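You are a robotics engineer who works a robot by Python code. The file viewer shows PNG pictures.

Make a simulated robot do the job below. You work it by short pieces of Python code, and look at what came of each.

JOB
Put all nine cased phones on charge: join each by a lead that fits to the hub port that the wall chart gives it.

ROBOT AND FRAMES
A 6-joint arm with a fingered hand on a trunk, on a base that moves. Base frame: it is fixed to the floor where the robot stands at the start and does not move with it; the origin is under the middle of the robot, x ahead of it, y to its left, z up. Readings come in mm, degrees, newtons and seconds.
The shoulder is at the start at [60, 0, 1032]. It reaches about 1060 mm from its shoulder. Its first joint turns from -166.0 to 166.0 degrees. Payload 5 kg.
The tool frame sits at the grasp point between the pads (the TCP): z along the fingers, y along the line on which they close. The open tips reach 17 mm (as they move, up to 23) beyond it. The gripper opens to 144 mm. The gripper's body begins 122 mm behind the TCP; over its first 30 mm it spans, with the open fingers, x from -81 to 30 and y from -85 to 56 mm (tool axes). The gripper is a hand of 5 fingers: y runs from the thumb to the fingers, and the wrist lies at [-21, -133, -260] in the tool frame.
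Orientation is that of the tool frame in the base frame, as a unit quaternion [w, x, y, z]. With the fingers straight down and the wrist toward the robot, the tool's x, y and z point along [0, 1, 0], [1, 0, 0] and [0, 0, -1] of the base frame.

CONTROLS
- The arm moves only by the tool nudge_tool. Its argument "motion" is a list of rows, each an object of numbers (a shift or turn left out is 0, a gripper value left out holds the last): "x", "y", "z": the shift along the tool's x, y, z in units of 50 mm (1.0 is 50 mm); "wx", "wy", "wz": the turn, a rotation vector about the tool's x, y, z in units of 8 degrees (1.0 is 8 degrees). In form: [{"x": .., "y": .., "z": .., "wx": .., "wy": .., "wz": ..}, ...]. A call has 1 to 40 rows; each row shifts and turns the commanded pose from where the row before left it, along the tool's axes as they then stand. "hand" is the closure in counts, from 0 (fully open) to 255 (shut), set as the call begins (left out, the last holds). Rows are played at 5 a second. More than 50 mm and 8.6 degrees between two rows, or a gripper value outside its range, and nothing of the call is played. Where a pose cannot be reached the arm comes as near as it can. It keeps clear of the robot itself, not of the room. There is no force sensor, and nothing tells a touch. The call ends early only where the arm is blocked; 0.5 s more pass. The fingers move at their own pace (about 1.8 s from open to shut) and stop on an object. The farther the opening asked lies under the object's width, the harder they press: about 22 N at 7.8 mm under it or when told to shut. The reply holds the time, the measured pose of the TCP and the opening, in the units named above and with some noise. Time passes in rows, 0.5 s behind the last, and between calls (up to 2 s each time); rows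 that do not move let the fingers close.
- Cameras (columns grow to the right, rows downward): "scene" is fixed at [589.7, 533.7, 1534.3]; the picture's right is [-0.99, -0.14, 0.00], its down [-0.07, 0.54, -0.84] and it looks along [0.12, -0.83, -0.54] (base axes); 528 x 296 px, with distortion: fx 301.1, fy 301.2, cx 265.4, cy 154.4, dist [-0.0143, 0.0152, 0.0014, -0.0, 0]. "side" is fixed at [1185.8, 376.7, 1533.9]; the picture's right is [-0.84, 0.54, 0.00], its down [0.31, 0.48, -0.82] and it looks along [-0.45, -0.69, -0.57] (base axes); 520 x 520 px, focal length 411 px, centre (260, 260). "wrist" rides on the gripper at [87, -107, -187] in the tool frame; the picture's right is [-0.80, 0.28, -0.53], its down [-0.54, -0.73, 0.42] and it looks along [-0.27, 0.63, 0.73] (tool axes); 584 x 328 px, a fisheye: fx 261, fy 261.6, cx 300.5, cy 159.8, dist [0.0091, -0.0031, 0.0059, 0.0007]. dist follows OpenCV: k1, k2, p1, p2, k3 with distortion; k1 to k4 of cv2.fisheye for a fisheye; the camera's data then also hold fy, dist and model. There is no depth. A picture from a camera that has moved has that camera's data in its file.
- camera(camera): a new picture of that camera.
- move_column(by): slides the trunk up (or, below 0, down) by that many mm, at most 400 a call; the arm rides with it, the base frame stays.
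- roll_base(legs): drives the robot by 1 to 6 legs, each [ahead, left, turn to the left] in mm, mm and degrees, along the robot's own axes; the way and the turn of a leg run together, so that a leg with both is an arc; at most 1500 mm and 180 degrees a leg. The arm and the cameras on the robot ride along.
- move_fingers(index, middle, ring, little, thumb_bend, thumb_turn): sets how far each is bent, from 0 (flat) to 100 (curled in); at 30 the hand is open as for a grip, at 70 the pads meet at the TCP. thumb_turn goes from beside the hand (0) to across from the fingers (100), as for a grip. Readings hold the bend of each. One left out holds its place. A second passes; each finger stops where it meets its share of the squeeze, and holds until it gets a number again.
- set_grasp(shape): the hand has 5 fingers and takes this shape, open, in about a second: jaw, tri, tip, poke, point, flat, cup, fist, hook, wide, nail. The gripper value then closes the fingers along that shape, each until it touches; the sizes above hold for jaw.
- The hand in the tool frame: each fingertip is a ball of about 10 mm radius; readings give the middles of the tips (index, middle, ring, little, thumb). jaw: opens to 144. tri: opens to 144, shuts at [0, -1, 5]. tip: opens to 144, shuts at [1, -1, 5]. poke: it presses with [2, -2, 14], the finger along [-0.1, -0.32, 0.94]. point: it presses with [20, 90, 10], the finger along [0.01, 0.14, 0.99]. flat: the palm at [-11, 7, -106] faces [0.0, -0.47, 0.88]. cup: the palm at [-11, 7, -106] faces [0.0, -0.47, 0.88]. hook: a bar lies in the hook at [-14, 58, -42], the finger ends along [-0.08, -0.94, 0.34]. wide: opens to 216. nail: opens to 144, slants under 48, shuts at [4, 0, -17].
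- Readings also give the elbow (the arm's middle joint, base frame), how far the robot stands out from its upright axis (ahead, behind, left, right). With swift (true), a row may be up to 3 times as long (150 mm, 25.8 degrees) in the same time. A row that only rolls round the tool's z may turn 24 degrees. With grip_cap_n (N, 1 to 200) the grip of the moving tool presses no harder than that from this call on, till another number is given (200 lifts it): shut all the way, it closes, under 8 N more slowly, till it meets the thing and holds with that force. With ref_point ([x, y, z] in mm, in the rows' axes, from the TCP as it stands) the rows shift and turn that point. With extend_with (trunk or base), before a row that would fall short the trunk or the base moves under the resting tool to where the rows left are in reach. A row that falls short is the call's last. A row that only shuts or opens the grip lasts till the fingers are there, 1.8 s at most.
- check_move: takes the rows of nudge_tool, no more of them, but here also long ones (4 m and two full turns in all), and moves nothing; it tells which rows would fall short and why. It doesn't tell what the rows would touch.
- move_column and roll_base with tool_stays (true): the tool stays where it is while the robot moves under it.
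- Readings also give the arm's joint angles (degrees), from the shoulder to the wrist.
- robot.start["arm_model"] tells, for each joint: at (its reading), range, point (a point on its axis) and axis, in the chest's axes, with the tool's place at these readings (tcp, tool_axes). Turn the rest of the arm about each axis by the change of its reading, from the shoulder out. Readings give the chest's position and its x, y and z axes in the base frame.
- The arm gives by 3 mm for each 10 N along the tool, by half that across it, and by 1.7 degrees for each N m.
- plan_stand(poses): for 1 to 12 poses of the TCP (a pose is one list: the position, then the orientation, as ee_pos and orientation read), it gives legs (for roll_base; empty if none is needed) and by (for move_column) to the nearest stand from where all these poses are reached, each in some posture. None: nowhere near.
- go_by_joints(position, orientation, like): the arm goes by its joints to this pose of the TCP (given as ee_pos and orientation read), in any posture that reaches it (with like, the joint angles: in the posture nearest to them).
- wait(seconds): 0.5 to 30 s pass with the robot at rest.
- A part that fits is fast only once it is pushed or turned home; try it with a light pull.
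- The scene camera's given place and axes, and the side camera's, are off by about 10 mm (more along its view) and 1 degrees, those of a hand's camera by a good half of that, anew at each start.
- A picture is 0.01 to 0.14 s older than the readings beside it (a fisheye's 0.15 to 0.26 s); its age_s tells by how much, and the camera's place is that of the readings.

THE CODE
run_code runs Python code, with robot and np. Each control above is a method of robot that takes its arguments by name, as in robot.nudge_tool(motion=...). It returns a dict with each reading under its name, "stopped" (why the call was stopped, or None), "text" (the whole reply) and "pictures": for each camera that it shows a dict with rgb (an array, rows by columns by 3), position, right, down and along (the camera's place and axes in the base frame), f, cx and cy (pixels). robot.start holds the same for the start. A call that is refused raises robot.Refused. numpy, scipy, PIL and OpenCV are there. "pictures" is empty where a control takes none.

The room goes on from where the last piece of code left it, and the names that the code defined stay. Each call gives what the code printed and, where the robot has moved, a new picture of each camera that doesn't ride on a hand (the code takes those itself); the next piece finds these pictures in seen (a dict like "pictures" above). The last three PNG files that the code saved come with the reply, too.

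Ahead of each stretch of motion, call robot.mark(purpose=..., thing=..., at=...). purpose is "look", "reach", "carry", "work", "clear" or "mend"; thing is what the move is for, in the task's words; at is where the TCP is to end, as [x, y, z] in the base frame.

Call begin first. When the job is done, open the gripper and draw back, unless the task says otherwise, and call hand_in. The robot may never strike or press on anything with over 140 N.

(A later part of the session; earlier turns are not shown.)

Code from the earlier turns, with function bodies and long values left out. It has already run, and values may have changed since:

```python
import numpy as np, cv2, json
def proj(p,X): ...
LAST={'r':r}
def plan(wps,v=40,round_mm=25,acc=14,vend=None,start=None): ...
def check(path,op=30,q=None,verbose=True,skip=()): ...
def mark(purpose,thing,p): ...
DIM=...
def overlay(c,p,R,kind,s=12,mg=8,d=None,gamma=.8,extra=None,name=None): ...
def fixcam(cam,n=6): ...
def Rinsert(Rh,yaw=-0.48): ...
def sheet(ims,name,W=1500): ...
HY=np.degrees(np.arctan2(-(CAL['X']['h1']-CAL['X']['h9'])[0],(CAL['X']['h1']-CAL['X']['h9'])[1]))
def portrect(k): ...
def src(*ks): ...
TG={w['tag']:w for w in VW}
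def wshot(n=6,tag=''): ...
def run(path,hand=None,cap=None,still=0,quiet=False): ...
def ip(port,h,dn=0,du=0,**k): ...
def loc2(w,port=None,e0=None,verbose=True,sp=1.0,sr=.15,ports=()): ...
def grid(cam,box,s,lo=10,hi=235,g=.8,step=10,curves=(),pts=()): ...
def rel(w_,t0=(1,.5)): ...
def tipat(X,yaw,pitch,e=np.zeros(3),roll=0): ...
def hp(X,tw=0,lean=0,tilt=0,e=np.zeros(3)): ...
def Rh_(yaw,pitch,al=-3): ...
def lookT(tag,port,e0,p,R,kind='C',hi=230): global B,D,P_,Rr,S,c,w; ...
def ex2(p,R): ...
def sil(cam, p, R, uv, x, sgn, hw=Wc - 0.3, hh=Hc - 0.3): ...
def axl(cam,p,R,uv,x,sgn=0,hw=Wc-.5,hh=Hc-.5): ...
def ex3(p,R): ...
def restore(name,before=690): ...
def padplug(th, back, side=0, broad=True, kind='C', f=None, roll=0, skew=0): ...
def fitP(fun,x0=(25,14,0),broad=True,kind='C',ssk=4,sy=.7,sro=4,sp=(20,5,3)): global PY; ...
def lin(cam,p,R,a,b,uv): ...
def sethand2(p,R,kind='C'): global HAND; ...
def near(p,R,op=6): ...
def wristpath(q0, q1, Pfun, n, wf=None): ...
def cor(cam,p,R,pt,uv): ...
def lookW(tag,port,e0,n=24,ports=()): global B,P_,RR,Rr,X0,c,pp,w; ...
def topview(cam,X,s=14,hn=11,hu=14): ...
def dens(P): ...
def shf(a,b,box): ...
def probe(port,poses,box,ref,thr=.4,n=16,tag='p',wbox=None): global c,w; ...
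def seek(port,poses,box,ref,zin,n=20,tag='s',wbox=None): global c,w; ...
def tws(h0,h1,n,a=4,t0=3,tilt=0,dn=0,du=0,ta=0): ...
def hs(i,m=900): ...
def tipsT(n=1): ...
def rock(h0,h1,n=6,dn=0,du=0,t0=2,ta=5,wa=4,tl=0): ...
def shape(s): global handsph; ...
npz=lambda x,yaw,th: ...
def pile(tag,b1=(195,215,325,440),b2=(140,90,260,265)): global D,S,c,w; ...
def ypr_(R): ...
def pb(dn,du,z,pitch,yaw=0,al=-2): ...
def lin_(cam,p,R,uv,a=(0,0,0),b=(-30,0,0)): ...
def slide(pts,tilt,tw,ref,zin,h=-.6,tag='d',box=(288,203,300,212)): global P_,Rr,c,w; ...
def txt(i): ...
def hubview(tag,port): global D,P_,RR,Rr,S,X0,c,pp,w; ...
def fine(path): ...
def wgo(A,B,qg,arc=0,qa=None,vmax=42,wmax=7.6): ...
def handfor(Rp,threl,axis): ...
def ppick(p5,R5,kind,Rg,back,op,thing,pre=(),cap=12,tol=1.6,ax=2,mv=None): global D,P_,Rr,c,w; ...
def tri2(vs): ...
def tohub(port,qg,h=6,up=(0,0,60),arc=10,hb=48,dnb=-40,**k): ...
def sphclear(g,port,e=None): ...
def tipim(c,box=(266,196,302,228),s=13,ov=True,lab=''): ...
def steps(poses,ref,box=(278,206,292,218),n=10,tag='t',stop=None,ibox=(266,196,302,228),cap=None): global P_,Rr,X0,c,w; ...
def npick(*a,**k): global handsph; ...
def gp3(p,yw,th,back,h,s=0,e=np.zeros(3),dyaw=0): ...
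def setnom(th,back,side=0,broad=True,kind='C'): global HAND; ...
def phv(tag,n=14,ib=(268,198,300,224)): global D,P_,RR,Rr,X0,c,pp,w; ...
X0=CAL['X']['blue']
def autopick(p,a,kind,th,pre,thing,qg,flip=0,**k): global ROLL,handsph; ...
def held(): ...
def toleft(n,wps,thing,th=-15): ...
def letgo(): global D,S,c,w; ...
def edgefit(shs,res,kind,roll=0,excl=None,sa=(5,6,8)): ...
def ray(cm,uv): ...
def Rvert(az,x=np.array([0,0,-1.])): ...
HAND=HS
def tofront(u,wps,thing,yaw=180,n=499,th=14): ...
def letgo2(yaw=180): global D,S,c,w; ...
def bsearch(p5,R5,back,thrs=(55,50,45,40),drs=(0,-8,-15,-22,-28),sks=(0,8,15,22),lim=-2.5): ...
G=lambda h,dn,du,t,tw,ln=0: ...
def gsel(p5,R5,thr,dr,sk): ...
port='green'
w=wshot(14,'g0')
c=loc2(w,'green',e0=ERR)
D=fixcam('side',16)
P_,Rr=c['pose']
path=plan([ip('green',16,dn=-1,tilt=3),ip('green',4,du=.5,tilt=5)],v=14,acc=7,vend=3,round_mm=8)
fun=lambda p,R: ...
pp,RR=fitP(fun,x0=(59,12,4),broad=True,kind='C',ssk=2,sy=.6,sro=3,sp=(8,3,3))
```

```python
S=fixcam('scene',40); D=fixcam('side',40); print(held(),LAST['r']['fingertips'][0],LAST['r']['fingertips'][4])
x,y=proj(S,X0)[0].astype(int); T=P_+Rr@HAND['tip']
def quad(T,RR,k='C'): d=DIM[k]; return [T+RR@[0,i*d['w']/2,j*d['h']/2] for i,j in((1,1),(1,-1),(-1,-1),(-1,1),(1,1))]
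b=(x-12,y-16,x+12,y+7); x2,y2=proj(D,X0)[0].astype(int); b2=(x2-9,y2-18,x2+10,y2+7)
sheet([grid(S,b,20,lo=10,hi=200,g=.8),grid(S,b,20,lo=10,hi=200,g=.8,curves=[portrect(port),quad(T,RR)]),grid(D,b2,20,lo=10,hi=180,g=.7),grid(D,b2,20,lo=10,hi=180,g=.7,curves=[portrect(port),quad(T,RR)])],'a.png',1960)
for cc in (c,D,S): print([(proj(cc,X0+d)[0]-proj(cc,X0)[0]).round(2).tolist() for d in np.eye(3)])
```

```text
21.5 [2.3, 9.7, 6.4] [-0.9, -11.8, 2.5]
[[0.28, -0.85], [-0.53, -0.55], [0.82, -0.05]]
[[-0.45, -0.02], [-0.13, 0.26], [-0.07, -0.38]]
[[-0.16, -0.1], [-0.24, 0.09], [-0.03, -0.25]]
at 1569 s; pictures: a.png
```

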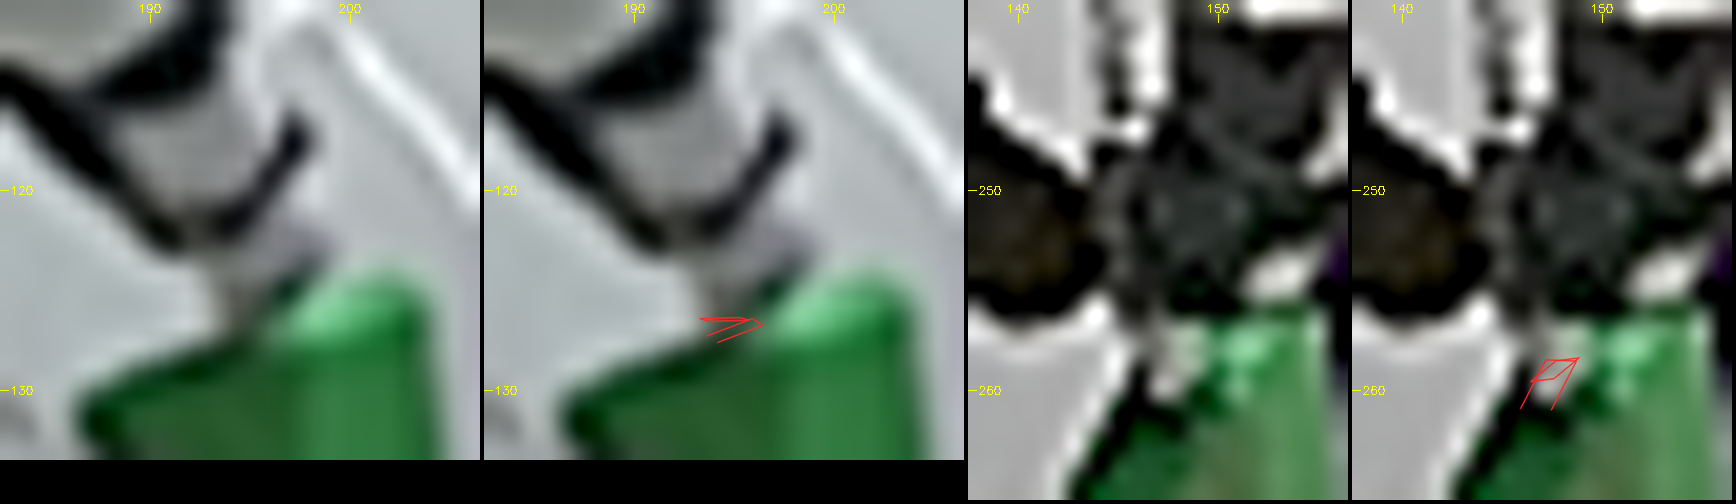

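```python
ERR=np.array([-.6,0,1.2]); mark('work','phone plug into the green phone',G(-6.5,0,0,0,0)[0]); check([G(4,0,1,9,0),G(-2,0,0,0,0)],4)
pa=plan([G(4,0,1,10,0)],v=8,acc=5,vend=2)
out=steps([pa+[G(3,0,1,9,0),G(2.4,0,1,9,0)]],'g1',box=(282,208,298,220),tag='e',ibox=(270,202,302,226),n=14); print(held())
```

```text
rows 2 ikerr 0.0 qend [ 11.  36.  71. -89.  70.  26.] qmin [ 11.  32.  71. -89.  64.  26.] qmax [ 14.  36.  72. -80.  70.  27.] dq [ 3.  3.  1. 10.  6.  1.]
  clear {'wall': (32.8, 54, 0), 'front': (47.9, 11, 1), 'back': (0.8, 11, 1)}
0 tip [-0.1  1.4  3.3] derr [-0.   0.4  0.8] px [-0.2 -0.3] read-ERR [ 0.8  1.1 -1.3] w 3.1 [2.3, 9.7, 6.4] [1.0, -11.6, 3.6]
21.299999999999997
at 1572 s; pictures: scene, side, a.png
```

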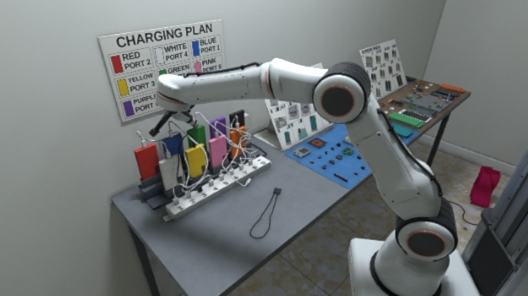

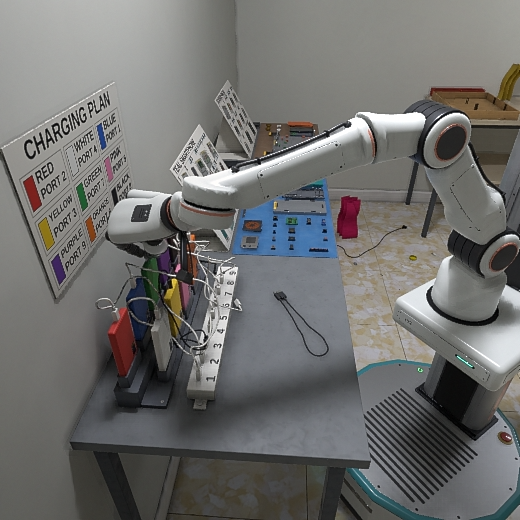

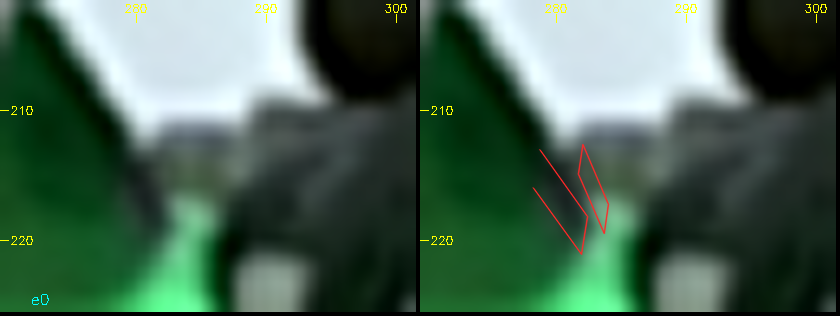

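```python
D=fixcam('side',20)
fun=lambda p,R:np.r_[cor(c,p,R,(6.5,-4,-1.2),(281.8,211.3))/.6,lin_(c,p,R,(287,211.1),(6.5,-4,-1.2),(0,-4,-1.2))/.5,cor(c,p,R,(6.5,4,1.2),(283.6,218))/1.,cor(c,p,R,(0,-5.5,-3),(288.8,209.2))/.7,lin_(c,p,R,(299,209.5),(0,-5.6,-3.1),(-23,-5.6,-3.1))/.6]
pp,RR=fitP(fun,x0=(45,12,5.5),broad=True,kind='C',ssk=2,sy=.6,sro=3,sp=(6,2,2)); print((P_+Rr@HAND['tip']-X0).round(1),(pp+RR[:,0]*6.5-X0).round(1),RR[:,0].round(2))
x2,y2=proj(D,X0)[0].astype(int); b2=(x2-9,y2-18,x2+10,y2+7)
sheet([grid(c,(272,202,318,228),22,lo=20,hi=170,g=.9,step=5),overlay(c,pp,RR,'C',s=14,mg=5),grid(D,b2,20,lo=10,hi=180,g=.7,curves=[portrect(port),quad(pp+RR[:,0]*6.5,RR)]),grid(c,(200,120,400,328),3,step=20)],'a.png',1960)
```

```text
th,back,side,skew,roll,dy [45.2 11.2  6.3  0.2 -0.  -0.1] sd [3.4 0.7 1.1 1.8 2.9 0.6] res [ 0.4 -0.2 -0.6 -0.2 -0.1 -0.4 -0.2  0.4]
[-0.1  1.4  3.3] [1.4 1.9 3.1] [ 0.07  0.16 -0.98]
at 1572 s; pictures: a.png
```

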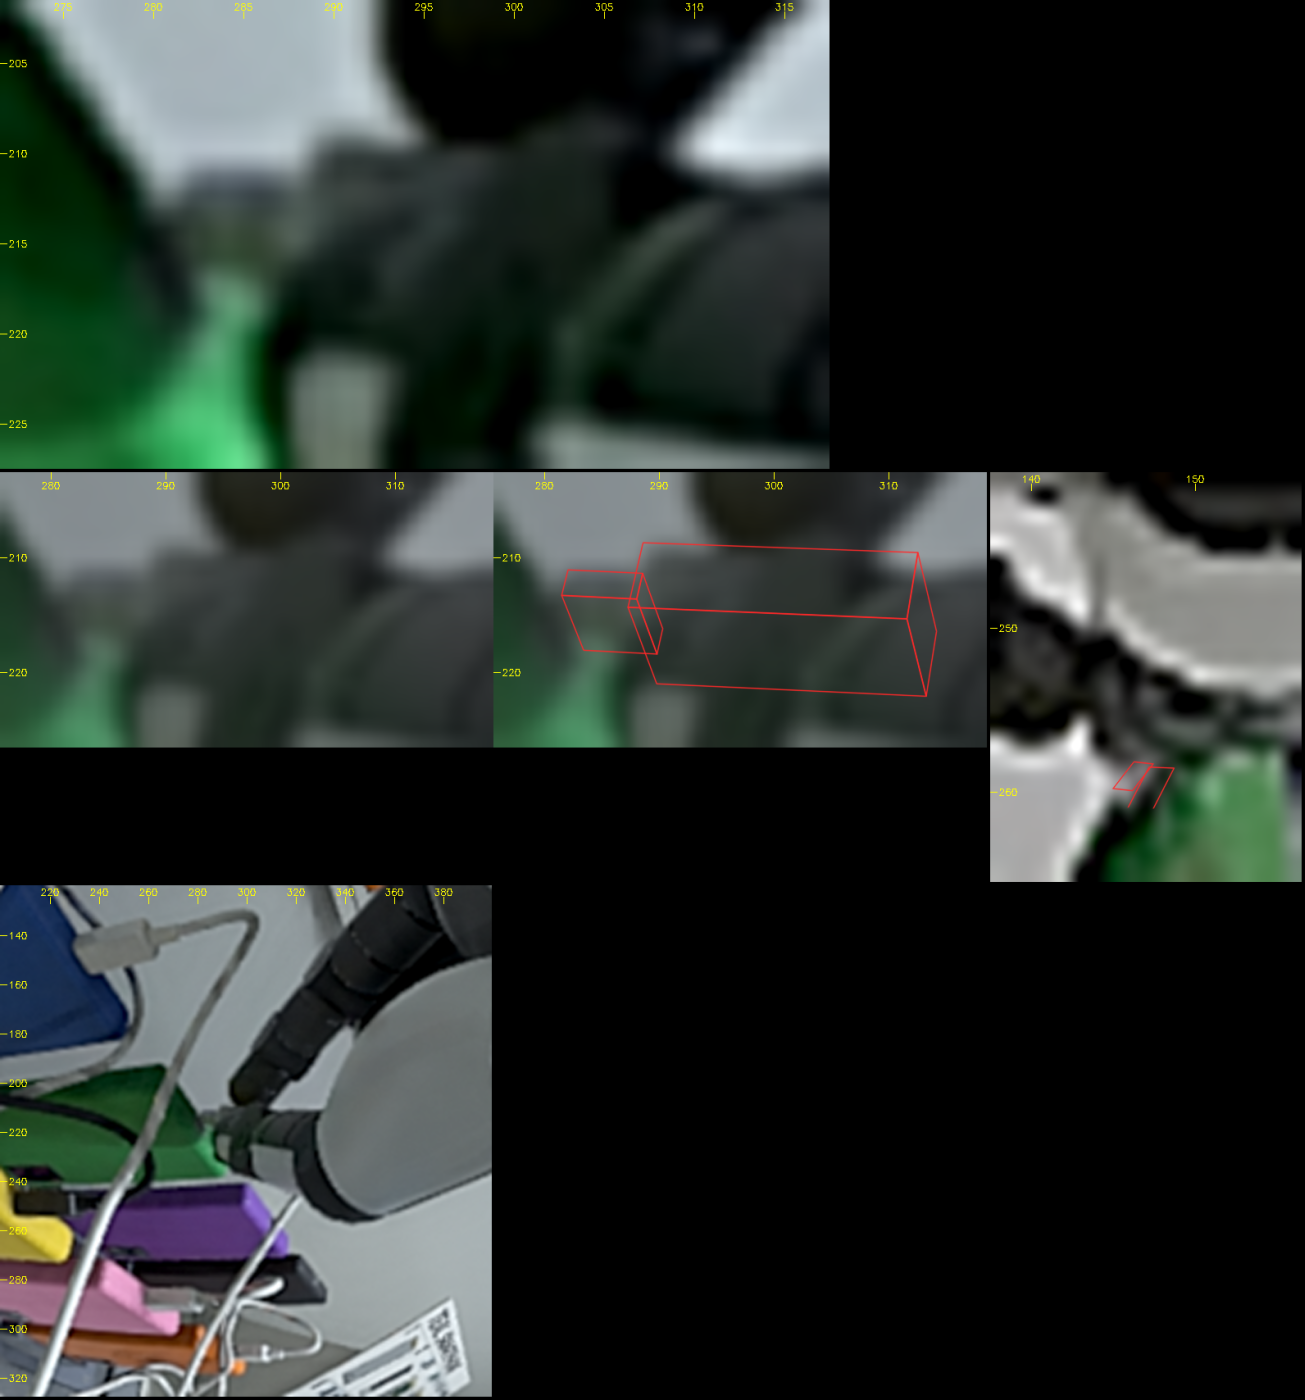

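```python
sethand2(pp,RR,'C'); ERR=np.array([-.6,.3,1.6]); TG['g2']=w
out=steps([[G(2.6,0,1,9,0),G(1.6,0,1,9,0)],[G(.8,0,1,9,1.5),G(0,0,1,9,0)],[G(-.6,0,.4,9,-1.5),G(-1,0,-.6,9,0)],[G(-1.4,0,-.7,4,1.5),G(-2,0,-.4,0,0)]],'g2',box=(286,206,298,218),tag='e',ibox=(272,202,300,226),stop=lambda o,d,s:np.hypot(*s)>1.3); print(held())
```

```text
0 tip [0.  0.5 1.3] derr [-0.  -0.3 -0.4] px [-0.1 -0.4] read-ERR [ 1.5 -0.1 -2.2] w 4.6 [2.1, 10.2, 4.8] [1.0, -11.6, 3.6]
1 tip [ 0.1  0.1 -0.6] derr [ 0.1 -0.7 -0.6] px [-0.  -0.5] read-ERR [ 0.3 -0.4 -3.1] w 5.0 [2.1, 10.2, 4.8] [1.2, -12.7, 3.7]
2 tip [-0.3 -0.4 -0.8] derr [-0.2  0.3  0.2] px [-0.  -0.8] read-ERR [ 0.7  0.7 -2.3] w 0.8 [1.8, 9.4, 5.9] [-0.2, -12.3, 4.0]
3 tip [ 0.6  0.2 -1. ] derr [0.5 0.6 0.9] px [-0.3 -0.4] read-ERR [ 0.7  0.9 -0.2] w 1.2 [1.8, 9.4, 5.9] [-0.3, -10.4, 4.5]
19.8
at 1577 s; pictures: scene, side, a.png
```

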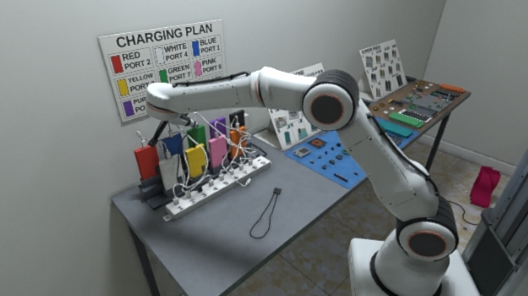

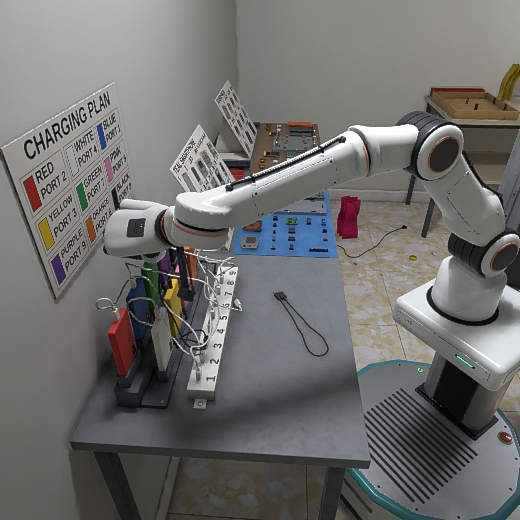

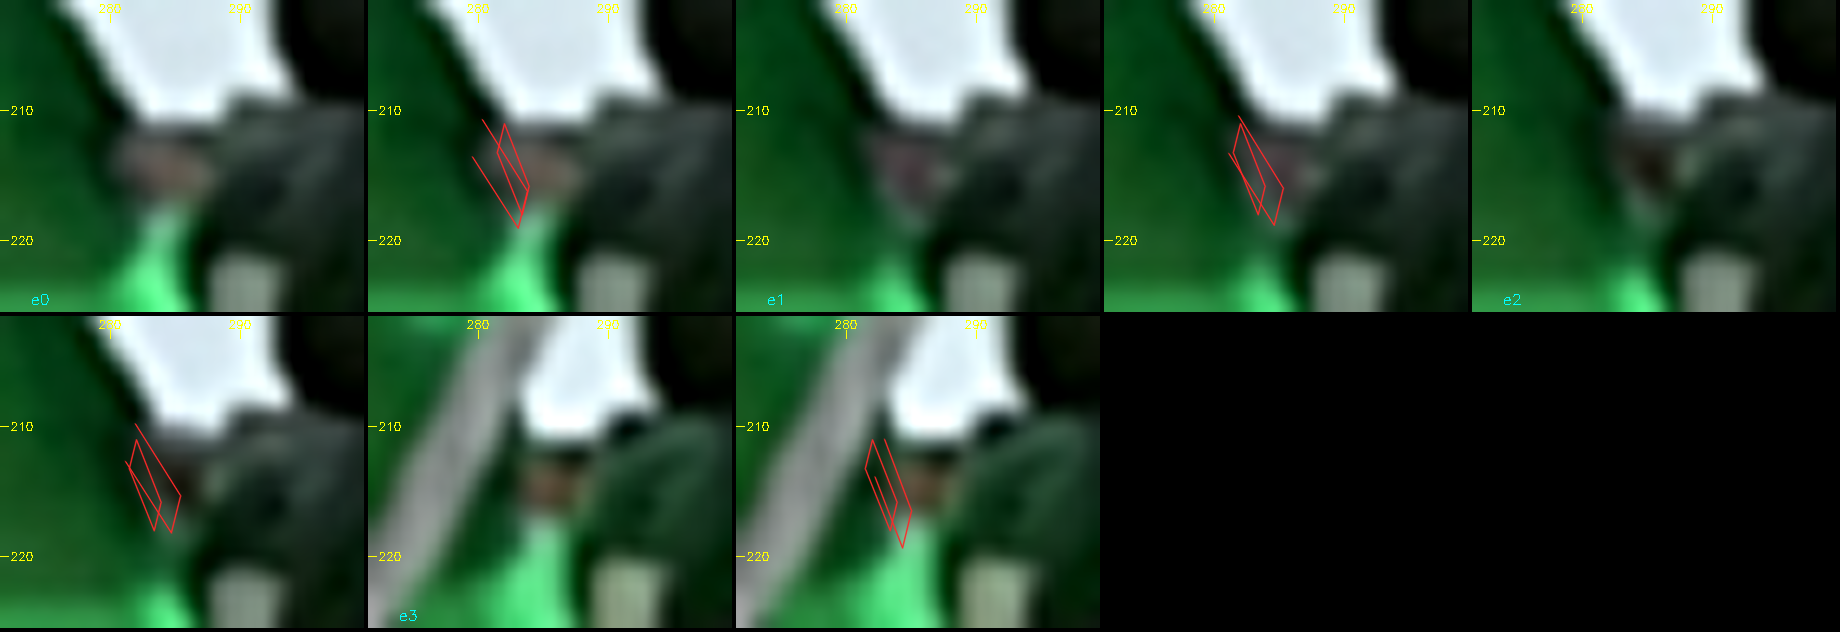

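```python
ERR=np.array([-.3,.7,2.0])
out=steps([[G(-2.6,0,-.3,3,2),G(-3.2,0,-.3,5,-2),G(-3.8,0,-.3,2,0)],[G(-4.4,0,-.3,0,2),G(-5,0,-.3,4,-2),G(-5.6,0,-.3,2,0)]],'g2',box=(286,206,298,218),tag='f',ibox=(272,200,312,228),stop=lambda o,d,s:s[0]>2 or held()<19); print(held())
D=fixcam('side',14); S=fixcam('scene',14); sheet([grid(D,(130,235,170,275),14,g=.7),grid(S,(180,100,220,140),14,g=.8)],'b.png',1900)
```

```text
0 tip [ 0.3  0.2 -1.6] derr [0.3 0.5 2.1] px [-0. -0.] read-ERR [0.5 1.6 0. ] w 1.5 [1.8, 9.4, 5.9] [-1.2, -10.2, 3.9]
1 tip [ 0.7  0.2 -3.6] derr [0.7 0.3 2. ] px [0.1 0.1] read-ERR [ 0.5 -0.2  1.8] w 1.6 [1.8, 9.4, 5.9] [-1.4, -10.3, 3.3]
19.700000000000003
at 1579 s; pictures: scene, side, a.png, b.png
```

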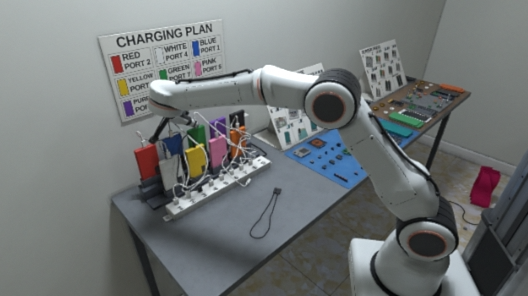

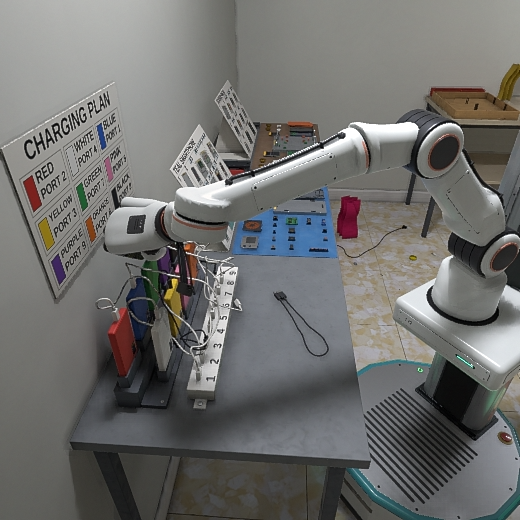

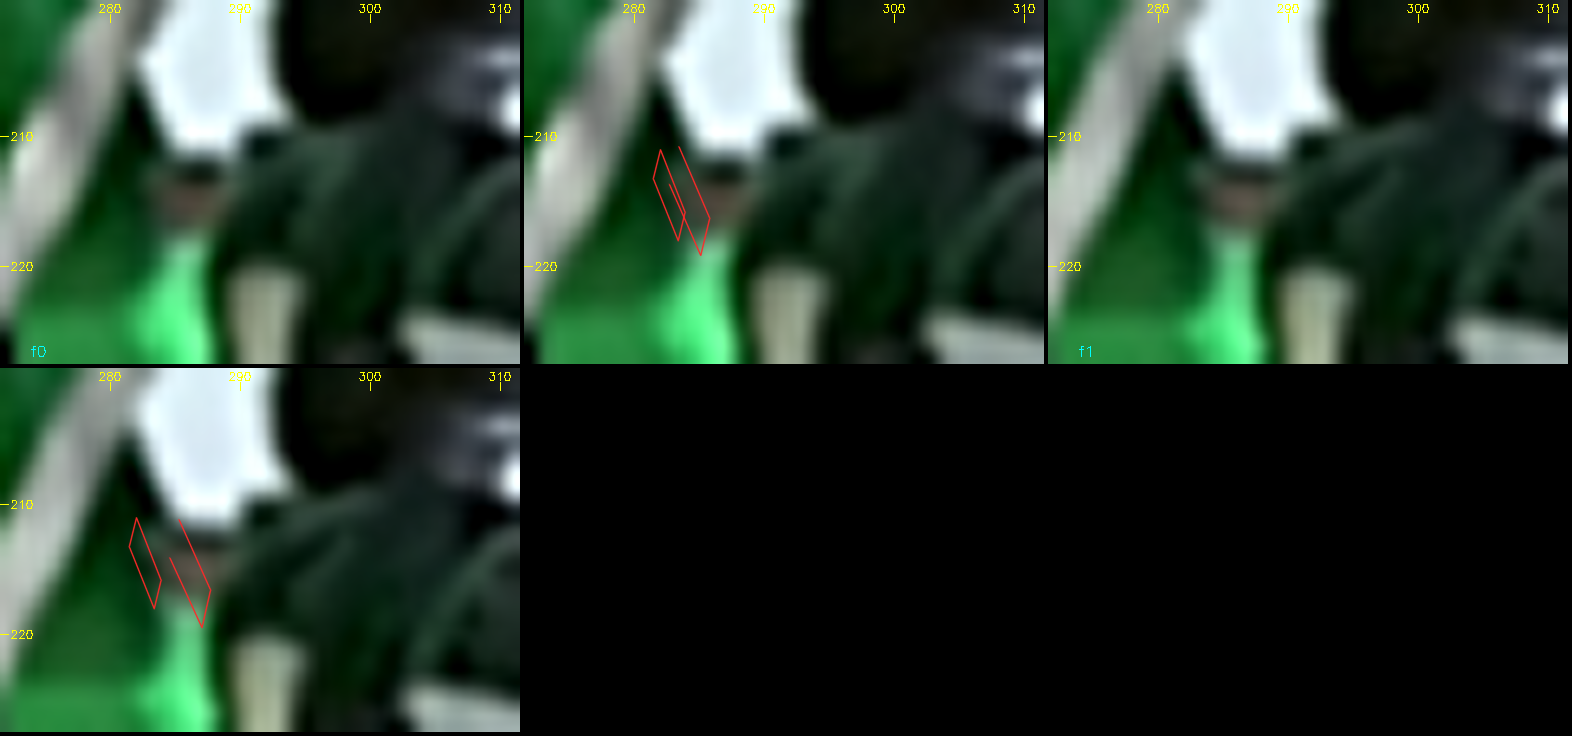

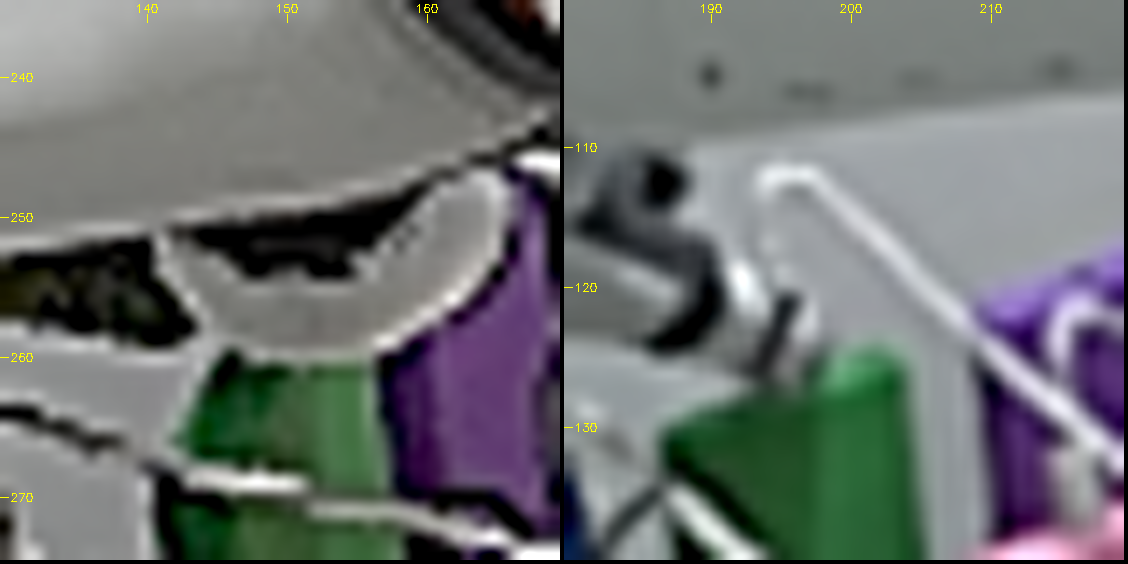

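```python
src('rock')
out=steps([[G(-3.5,0,-.3,5,0),G(-2.2,-.3,-.3,8,0),G(-2.2,-.6,-.6,8,6),G(-2.4,-.6,-.9,8,-6),G(-2.6,-.4,-.9,8,0)],[G(-3,-.4,-.9,4,6),G(-3.4,-.4,-.9,4,-6),G(-3.8,-.4,-.6,4,0,3),G(-4.2,-.4,-.6,4,0,-3),G(-4.6,-.4,-.6,5,0)]],'g2',box=(286,206,298,218),tag='f',ibox=(272,200,306,228),n=14,stop=lambda o,d,s:s[0]>2 or held()<19); print(held())
```

```text
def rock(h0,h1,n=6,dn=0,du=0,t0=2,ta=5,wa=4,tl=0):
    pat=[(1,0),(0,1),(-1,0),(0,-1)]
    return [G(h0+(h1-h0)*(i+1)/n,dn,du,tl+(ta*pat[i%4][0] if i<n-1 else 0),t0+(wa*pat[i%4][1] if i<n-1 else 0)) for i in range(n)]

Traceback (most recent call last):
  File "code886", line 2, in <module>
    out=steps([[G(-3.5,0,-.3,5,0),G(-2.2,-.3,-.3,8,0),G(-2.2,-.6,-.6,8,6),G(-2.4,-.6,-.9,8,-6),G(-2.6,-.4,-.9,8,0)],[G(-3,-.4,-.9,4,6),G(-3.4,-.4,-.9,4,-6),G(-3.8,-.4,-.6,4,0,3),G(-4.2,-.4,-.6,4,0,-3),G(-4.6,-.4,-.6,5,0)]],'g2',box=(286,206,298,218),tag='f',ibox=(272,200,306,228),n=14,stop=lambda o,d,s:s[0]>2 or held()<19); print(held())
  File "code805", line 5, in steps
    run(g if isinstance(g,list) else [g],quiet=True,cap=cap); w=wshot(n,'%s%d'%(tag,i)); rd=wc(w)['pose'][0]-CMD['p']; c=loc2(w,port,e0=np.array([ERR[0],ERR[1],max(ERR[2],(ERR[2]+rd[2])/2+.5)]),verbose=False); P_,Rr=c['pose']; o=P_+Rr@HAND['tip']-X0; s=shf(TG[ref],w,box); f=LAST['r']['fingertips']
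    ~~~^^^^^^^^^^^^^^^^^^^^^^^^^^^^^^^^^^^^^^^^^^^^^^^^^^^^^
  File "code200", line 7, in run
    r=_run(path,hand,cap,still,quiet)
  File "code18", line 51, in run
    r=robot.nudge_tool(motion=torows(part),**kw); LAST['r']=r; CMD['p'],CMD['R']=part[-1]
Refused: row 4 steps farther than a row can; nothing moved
at 1579 s; pictures: scene, side
```

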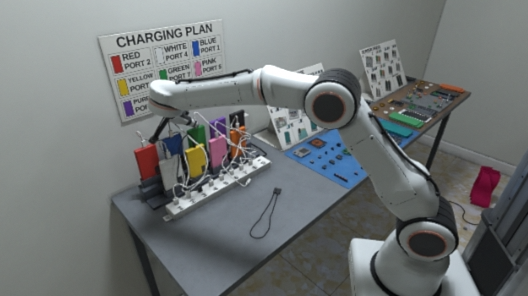

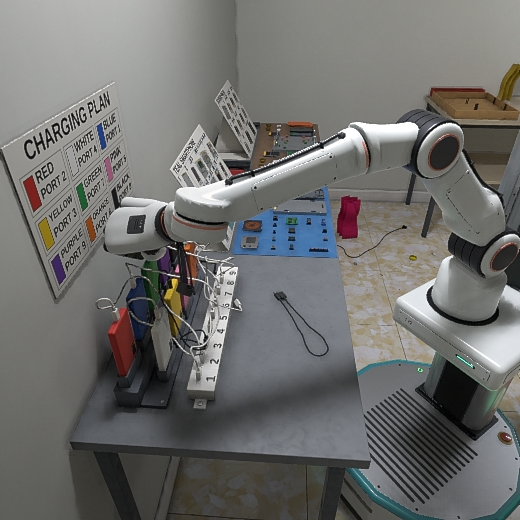

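```python
g_=lambda h,t,tw,ln=0,dn=-.4,du=-.8:G(h,dn,du,t,tw,ln)
out=steps([[G(-3.5,0,-.3,5,0),g_(-2.2,8,0),g_(-2.2,8,6),g_(-2.3,8,0),g_(-2.4,8,-6),g_(-2.6,8,0)],[g_(-3,4,6),g_(-3.2,4,0),g_(-3.4,4,-6),g_(-3.8,4,0,3),g_(-4.2,4,0,-3),g_(-4.6,5,0)]],'g2',box=(286,206,298,218),tag='f',ibox=(272,200,306,228),n=14,stop=lambda o,d,s:s[0]>2 or held()<19); print(held())
```

```text
0 tip [-1.  -2.  -1.4] derr [-0.4 -1.   1.2] px [-0.6 -1.7] read-ERR [-0.5  0.5 -0.9] w 1.5 [1.9, 9.4, 6.0] [2.1, -10.8, 3.5]
1 tip [-0.  -0.8 -3.5] derr [0.3 0.2 1. ] px [ 0.3 -0.6] read-ERR [ 0.3  0.4 -0.8] w 1.4 [1.7, 9.5, 5.9] [1.6, -10.8, 4.7]
20.3
at 1582 s; pictures: scene, side, a.png
```

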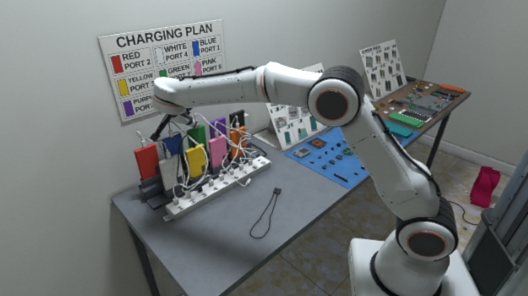

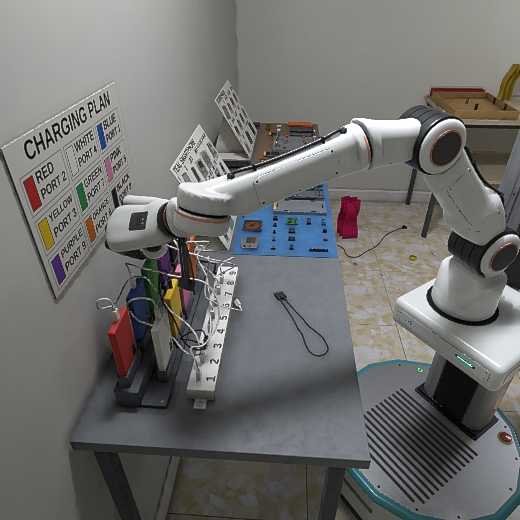

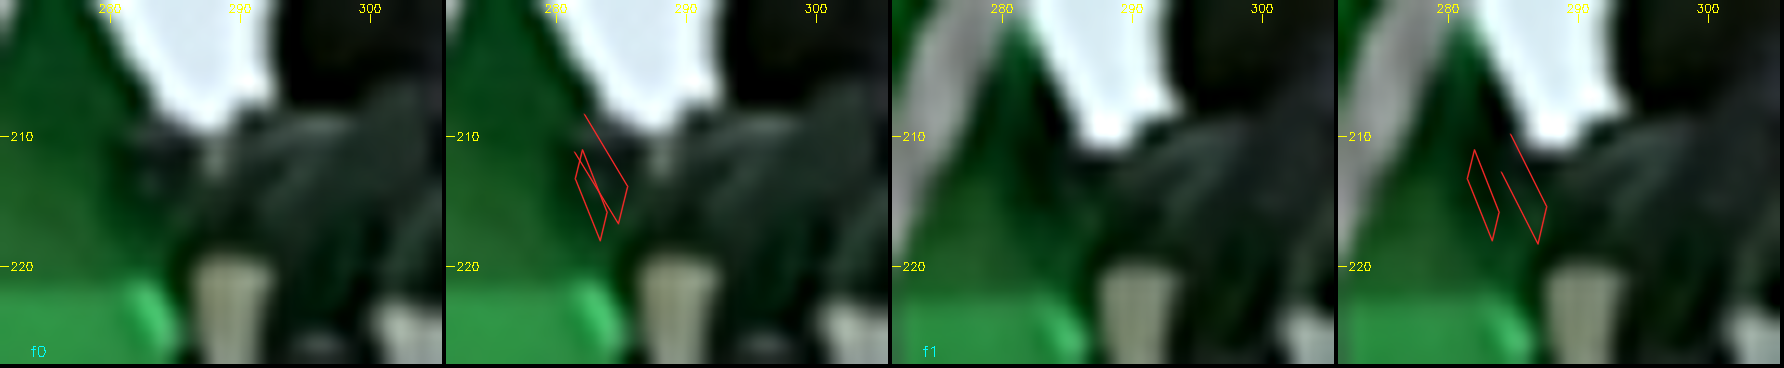

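```python
def rk(h0,h1,t=5,dn=-.2,du=-.8,a=5): 
    P=[(t,a,0),(t+3,0,0),(t,-a,0),(t-3,0,2),(t,0,-2),(t,0,0)]; return [G(h0+(h1-h0)*(i+1)/6,dn,du,*p) for i,p in enumerate(P)]
out=steps([rk(-4.6,-7),rk(-7,-9.5)],'g2',box=(288,206,298,218),tag='f',ibox=(272,200,306,228),n=14,stop=lambda o,d,s:s[0]>2.5 or held()<18.8); print(held())
```

```text
0 tip [ 0.2 -0.6 -4.6] derr [0.3 0.4 2.4] px [-0.1 -0.2] read-ERR [0.8 0.9 0.7] w 1.4 [1.7, 9.5, 5.9] [0.1, -10.6, 4.5]
1 tip [ 0.1 -0.3 -8.5] derr [0.3 0.7 0.9] px [1.7 0.5] read-ERR [ 0.2  0.5 -1. ] w 1.3 [1.9, 9.1, 5.6] [1.6, -11.4, 3.7]
20.5
at 1586 s; pictures: scene, side, a.png
```

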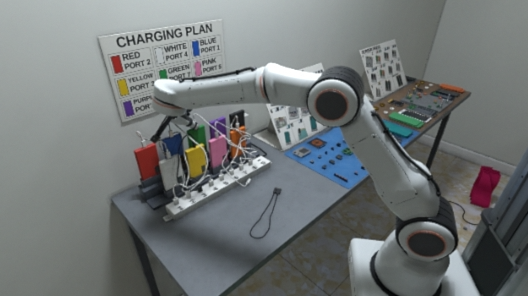

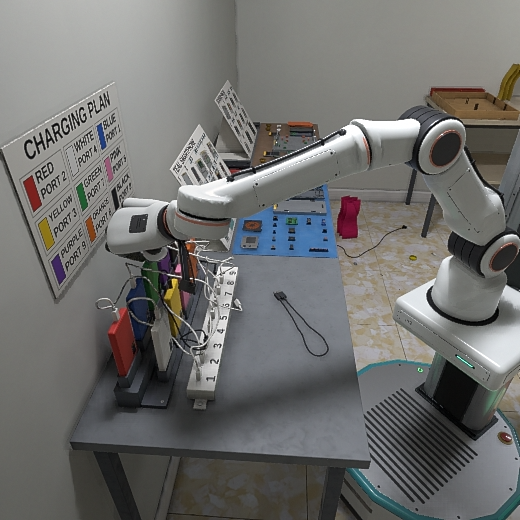

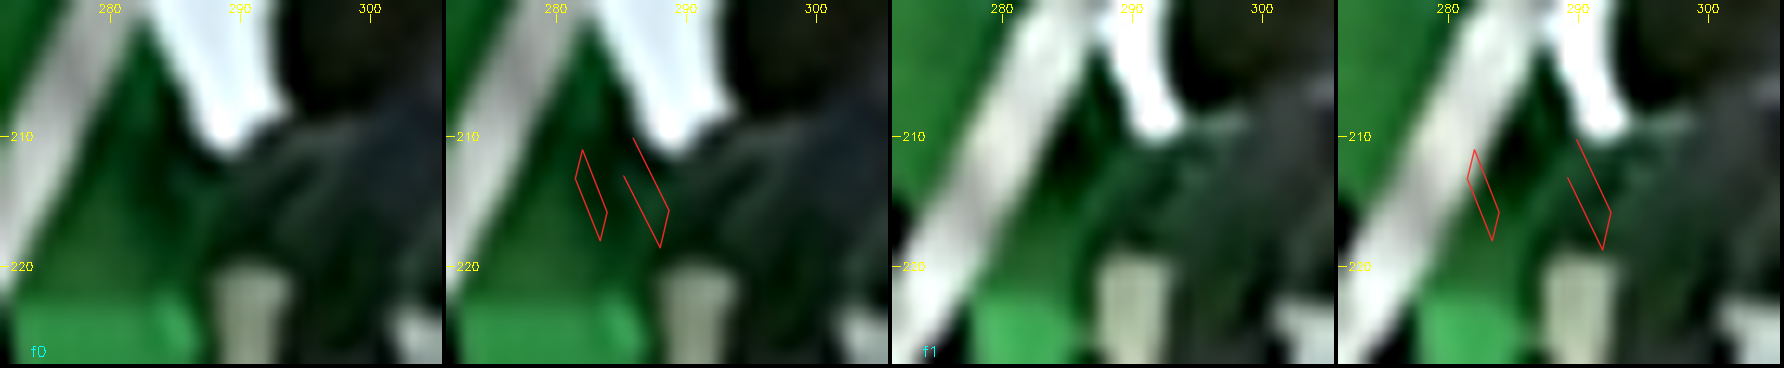

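```python
def nomH(th,back,kind='C',m=(1.0,-1.8,4.6)):
    global HAND
    y=np.array([.055,.995,.08]); y/=np.linalg.norm(y); x=np.array([np.cos(np.radians(th)),0,np.sin(np.radians(th))]); x-=y*(x@y); x/=np.linalg.norm(x); s=np.cross(x,y)
    HAND=dict(kind=kind,R=np.c_[x,s,-y],tip=np.array(m)+x*(back+DIM[kind]['l']))
mark('mend','phone plug in the green phone, pinched again',G(-3.5,0,0,0,0)[0]); run([G(-8.5,-.2,-.8,5,0)],hand=226,still=1,quiet=True)
nomH(56,15.5); ERR=np.array([-.4,.6,1.6]); path=fine(plan([G(-3.5,0,0,0,0)],v=6,acc=4,vend=2)); check(path,14); run(path,quiet=True,still=1)
w=wshot(14,'g3'); c=loc2(w,port,e0=ERR,verbose=False); P_,Rr=c['pose']; f=np.array(LAST['r']['fingertips']); print(c['err'].round(1),(f[[0,4]]@Rr.T+P_-X0).round(1).tolist()); D=fixcam('side',14); S=fixcam('scene',14); Rv_=Rinsert(np.eye(3),HY)
sheet([overlay(c,X0+[0,0,3],Rv_,'C',s=14,mg=8,gamma=.7),grid(S,(180,100,220,140),14,g=.8),grid(D,(130,230,170,270),14,g=.7)],'a.png',1960)
```

```text
rows 8 ikerr 0.0 qend [ 16.  35.  66. -70.  66.  15.] qmin [ 14.  35.  66. -78.  66.  15.] qmax [ 16.  35.  69. -70.  66.  20.] dq [0. 0. 1. 1. 0. 1.]
  clear {'wall': (22.8, 54, 7), 'front': (41.6, 11, 0), 'back': (-1.0, 11, 0)}
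[-1.1  0.9  0.5] [[18.9, -0.8, 17.5], [-17.2, -0.2, 16.8]]
at 1589 s; pictures: scene, side, a.png
```

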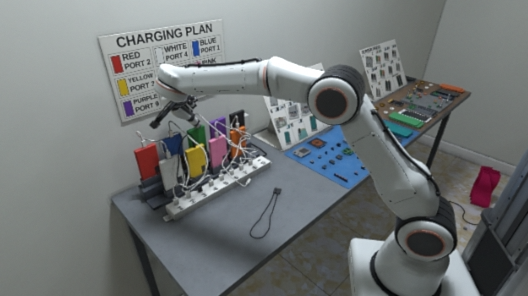

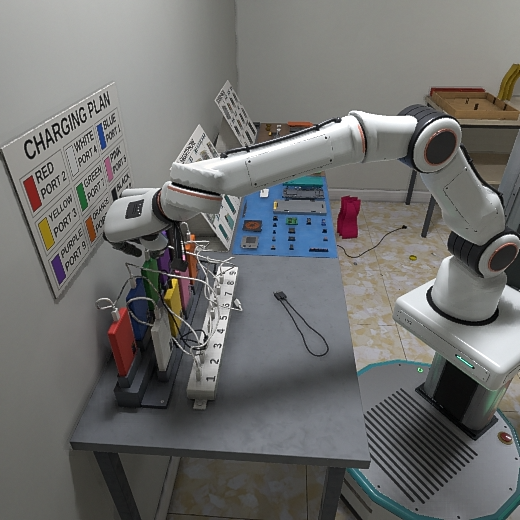

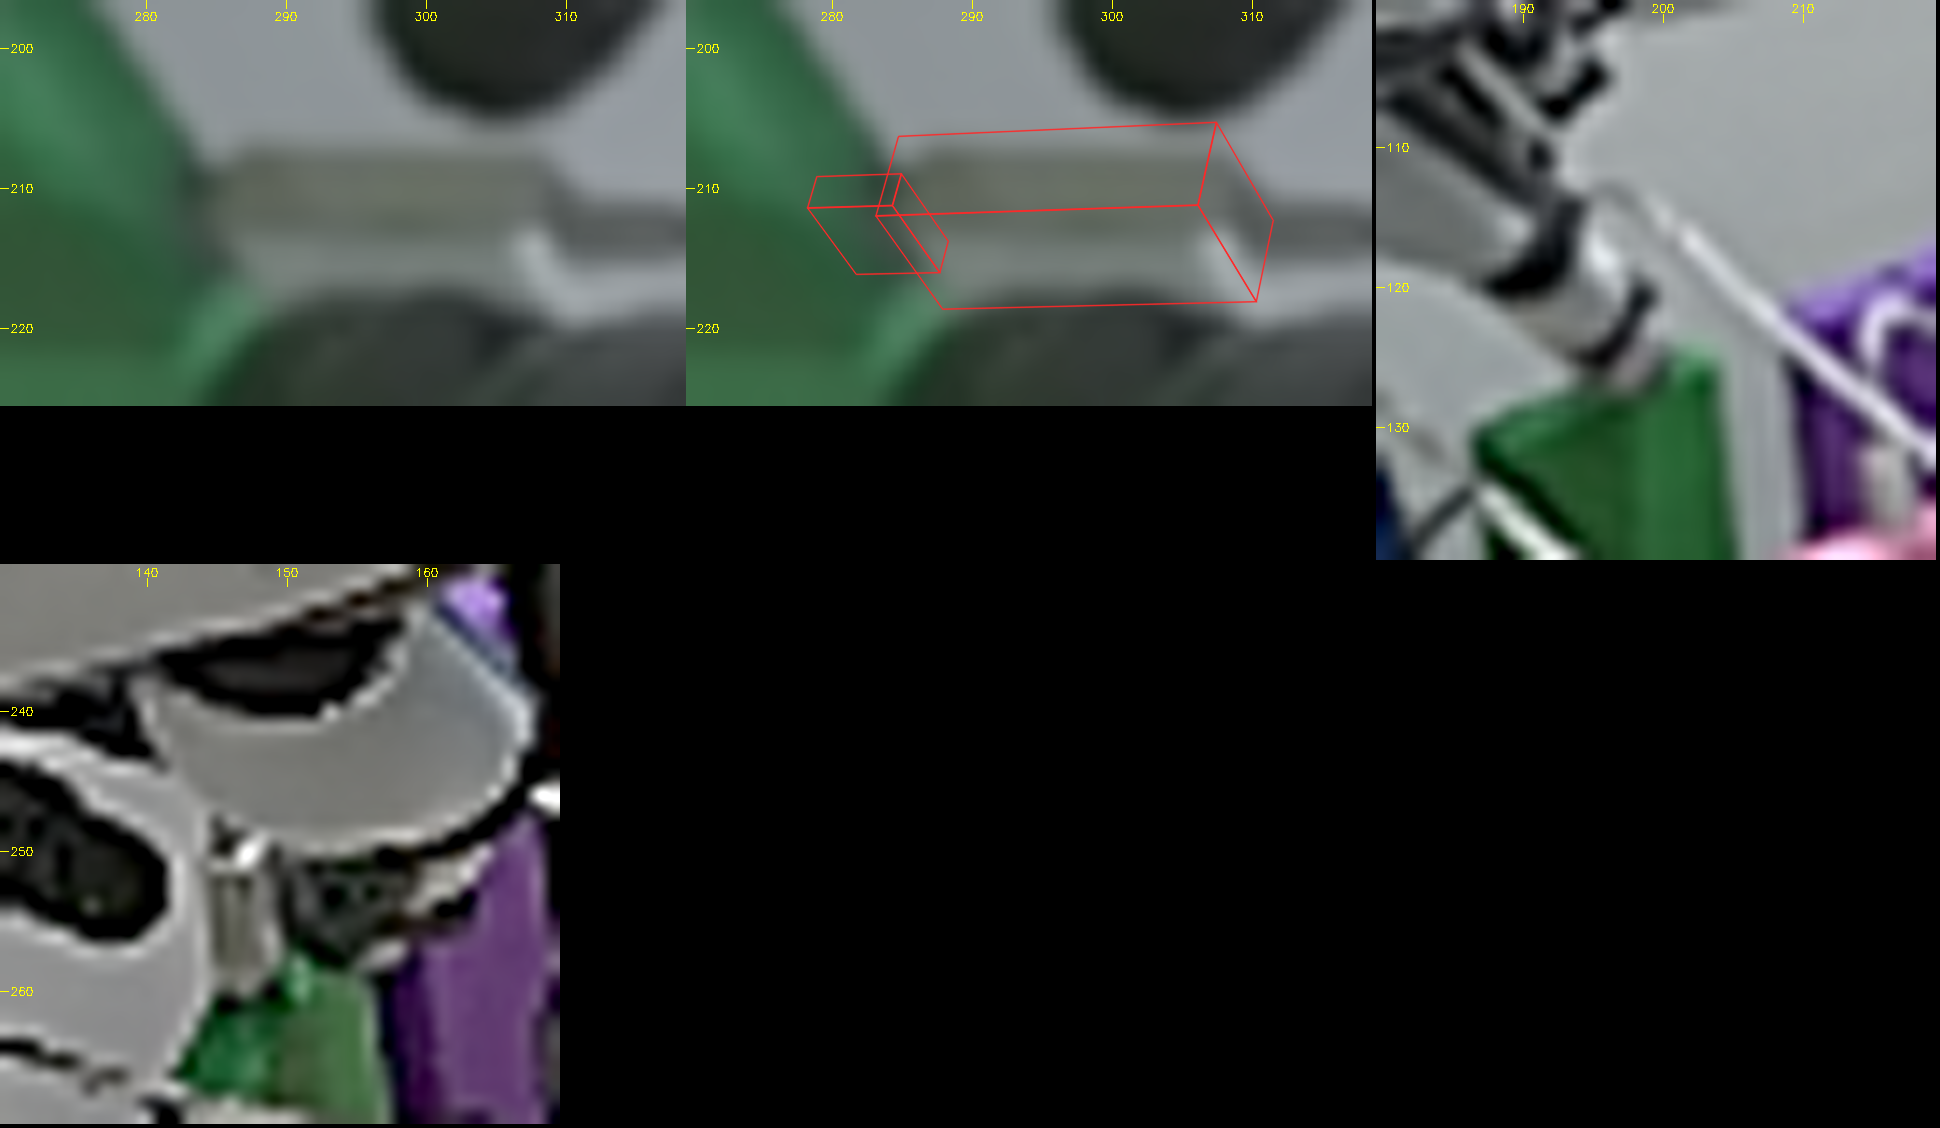

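```python
ERR=np.array([-.6,1.0,.6]); mark('work','phone plug into the green phone',G(-6.5,0,0,0,0)[0])
run([G(-3.5,-.6,-.3,0,0)],quiet=True); run([],hand=255,cap=3,still=3,quiet=True); run([],cap=15,still=1,quiet=True); w=wshot(8,'g4'); print(held())
out=steps([rock(-3.5,-7.5,6,-.5,-.3,t0=0,ta=4,wa=4),rock(-7.5,-11,6,-.5,-.3,t0=0,ta=4,wa=4),rock(-11,-13.5,6,-.5,-.3,t0=0,ta=3,wa=3)],'g4',box=(289,205,302,214),tag='g',ibox=(272,198,312,224),stop=lambda o,d,s:s[0]>4); print(held())
```

```text
23.700000000000003
0 tip [-0.2 -0.4 -4.1] derr [ 0.4 -0.   3.3] px [0.2 0.2] read-ERR [ 0.2 -0.2  0.5] w 0.6 [1.7, 9.9, 5.9] [-0.7, -13.4, 3.9]
1 tip [ 0.2 -0.1 -5.9] derr [0.6 0.2 5.1] px [ 0.5 -0. ] read-ERR [ 0.6 -0.1  2.6] w 1.1 [1.7, 9.9, 5.9] [-0.7, -13.4, 3.9]
2 tip [ 0.3 -0.1 -6.8] derr [0.8 0.3 6.7] px [ 0.3 -0.1] read-ERR [ 2.  -0.1  3.8] w 1.7 [1.7, 9.9, 5.9] [-0.7, -13.4, 3.9]
23.3
at 1597 s; pictures: scene, side, a.png
```

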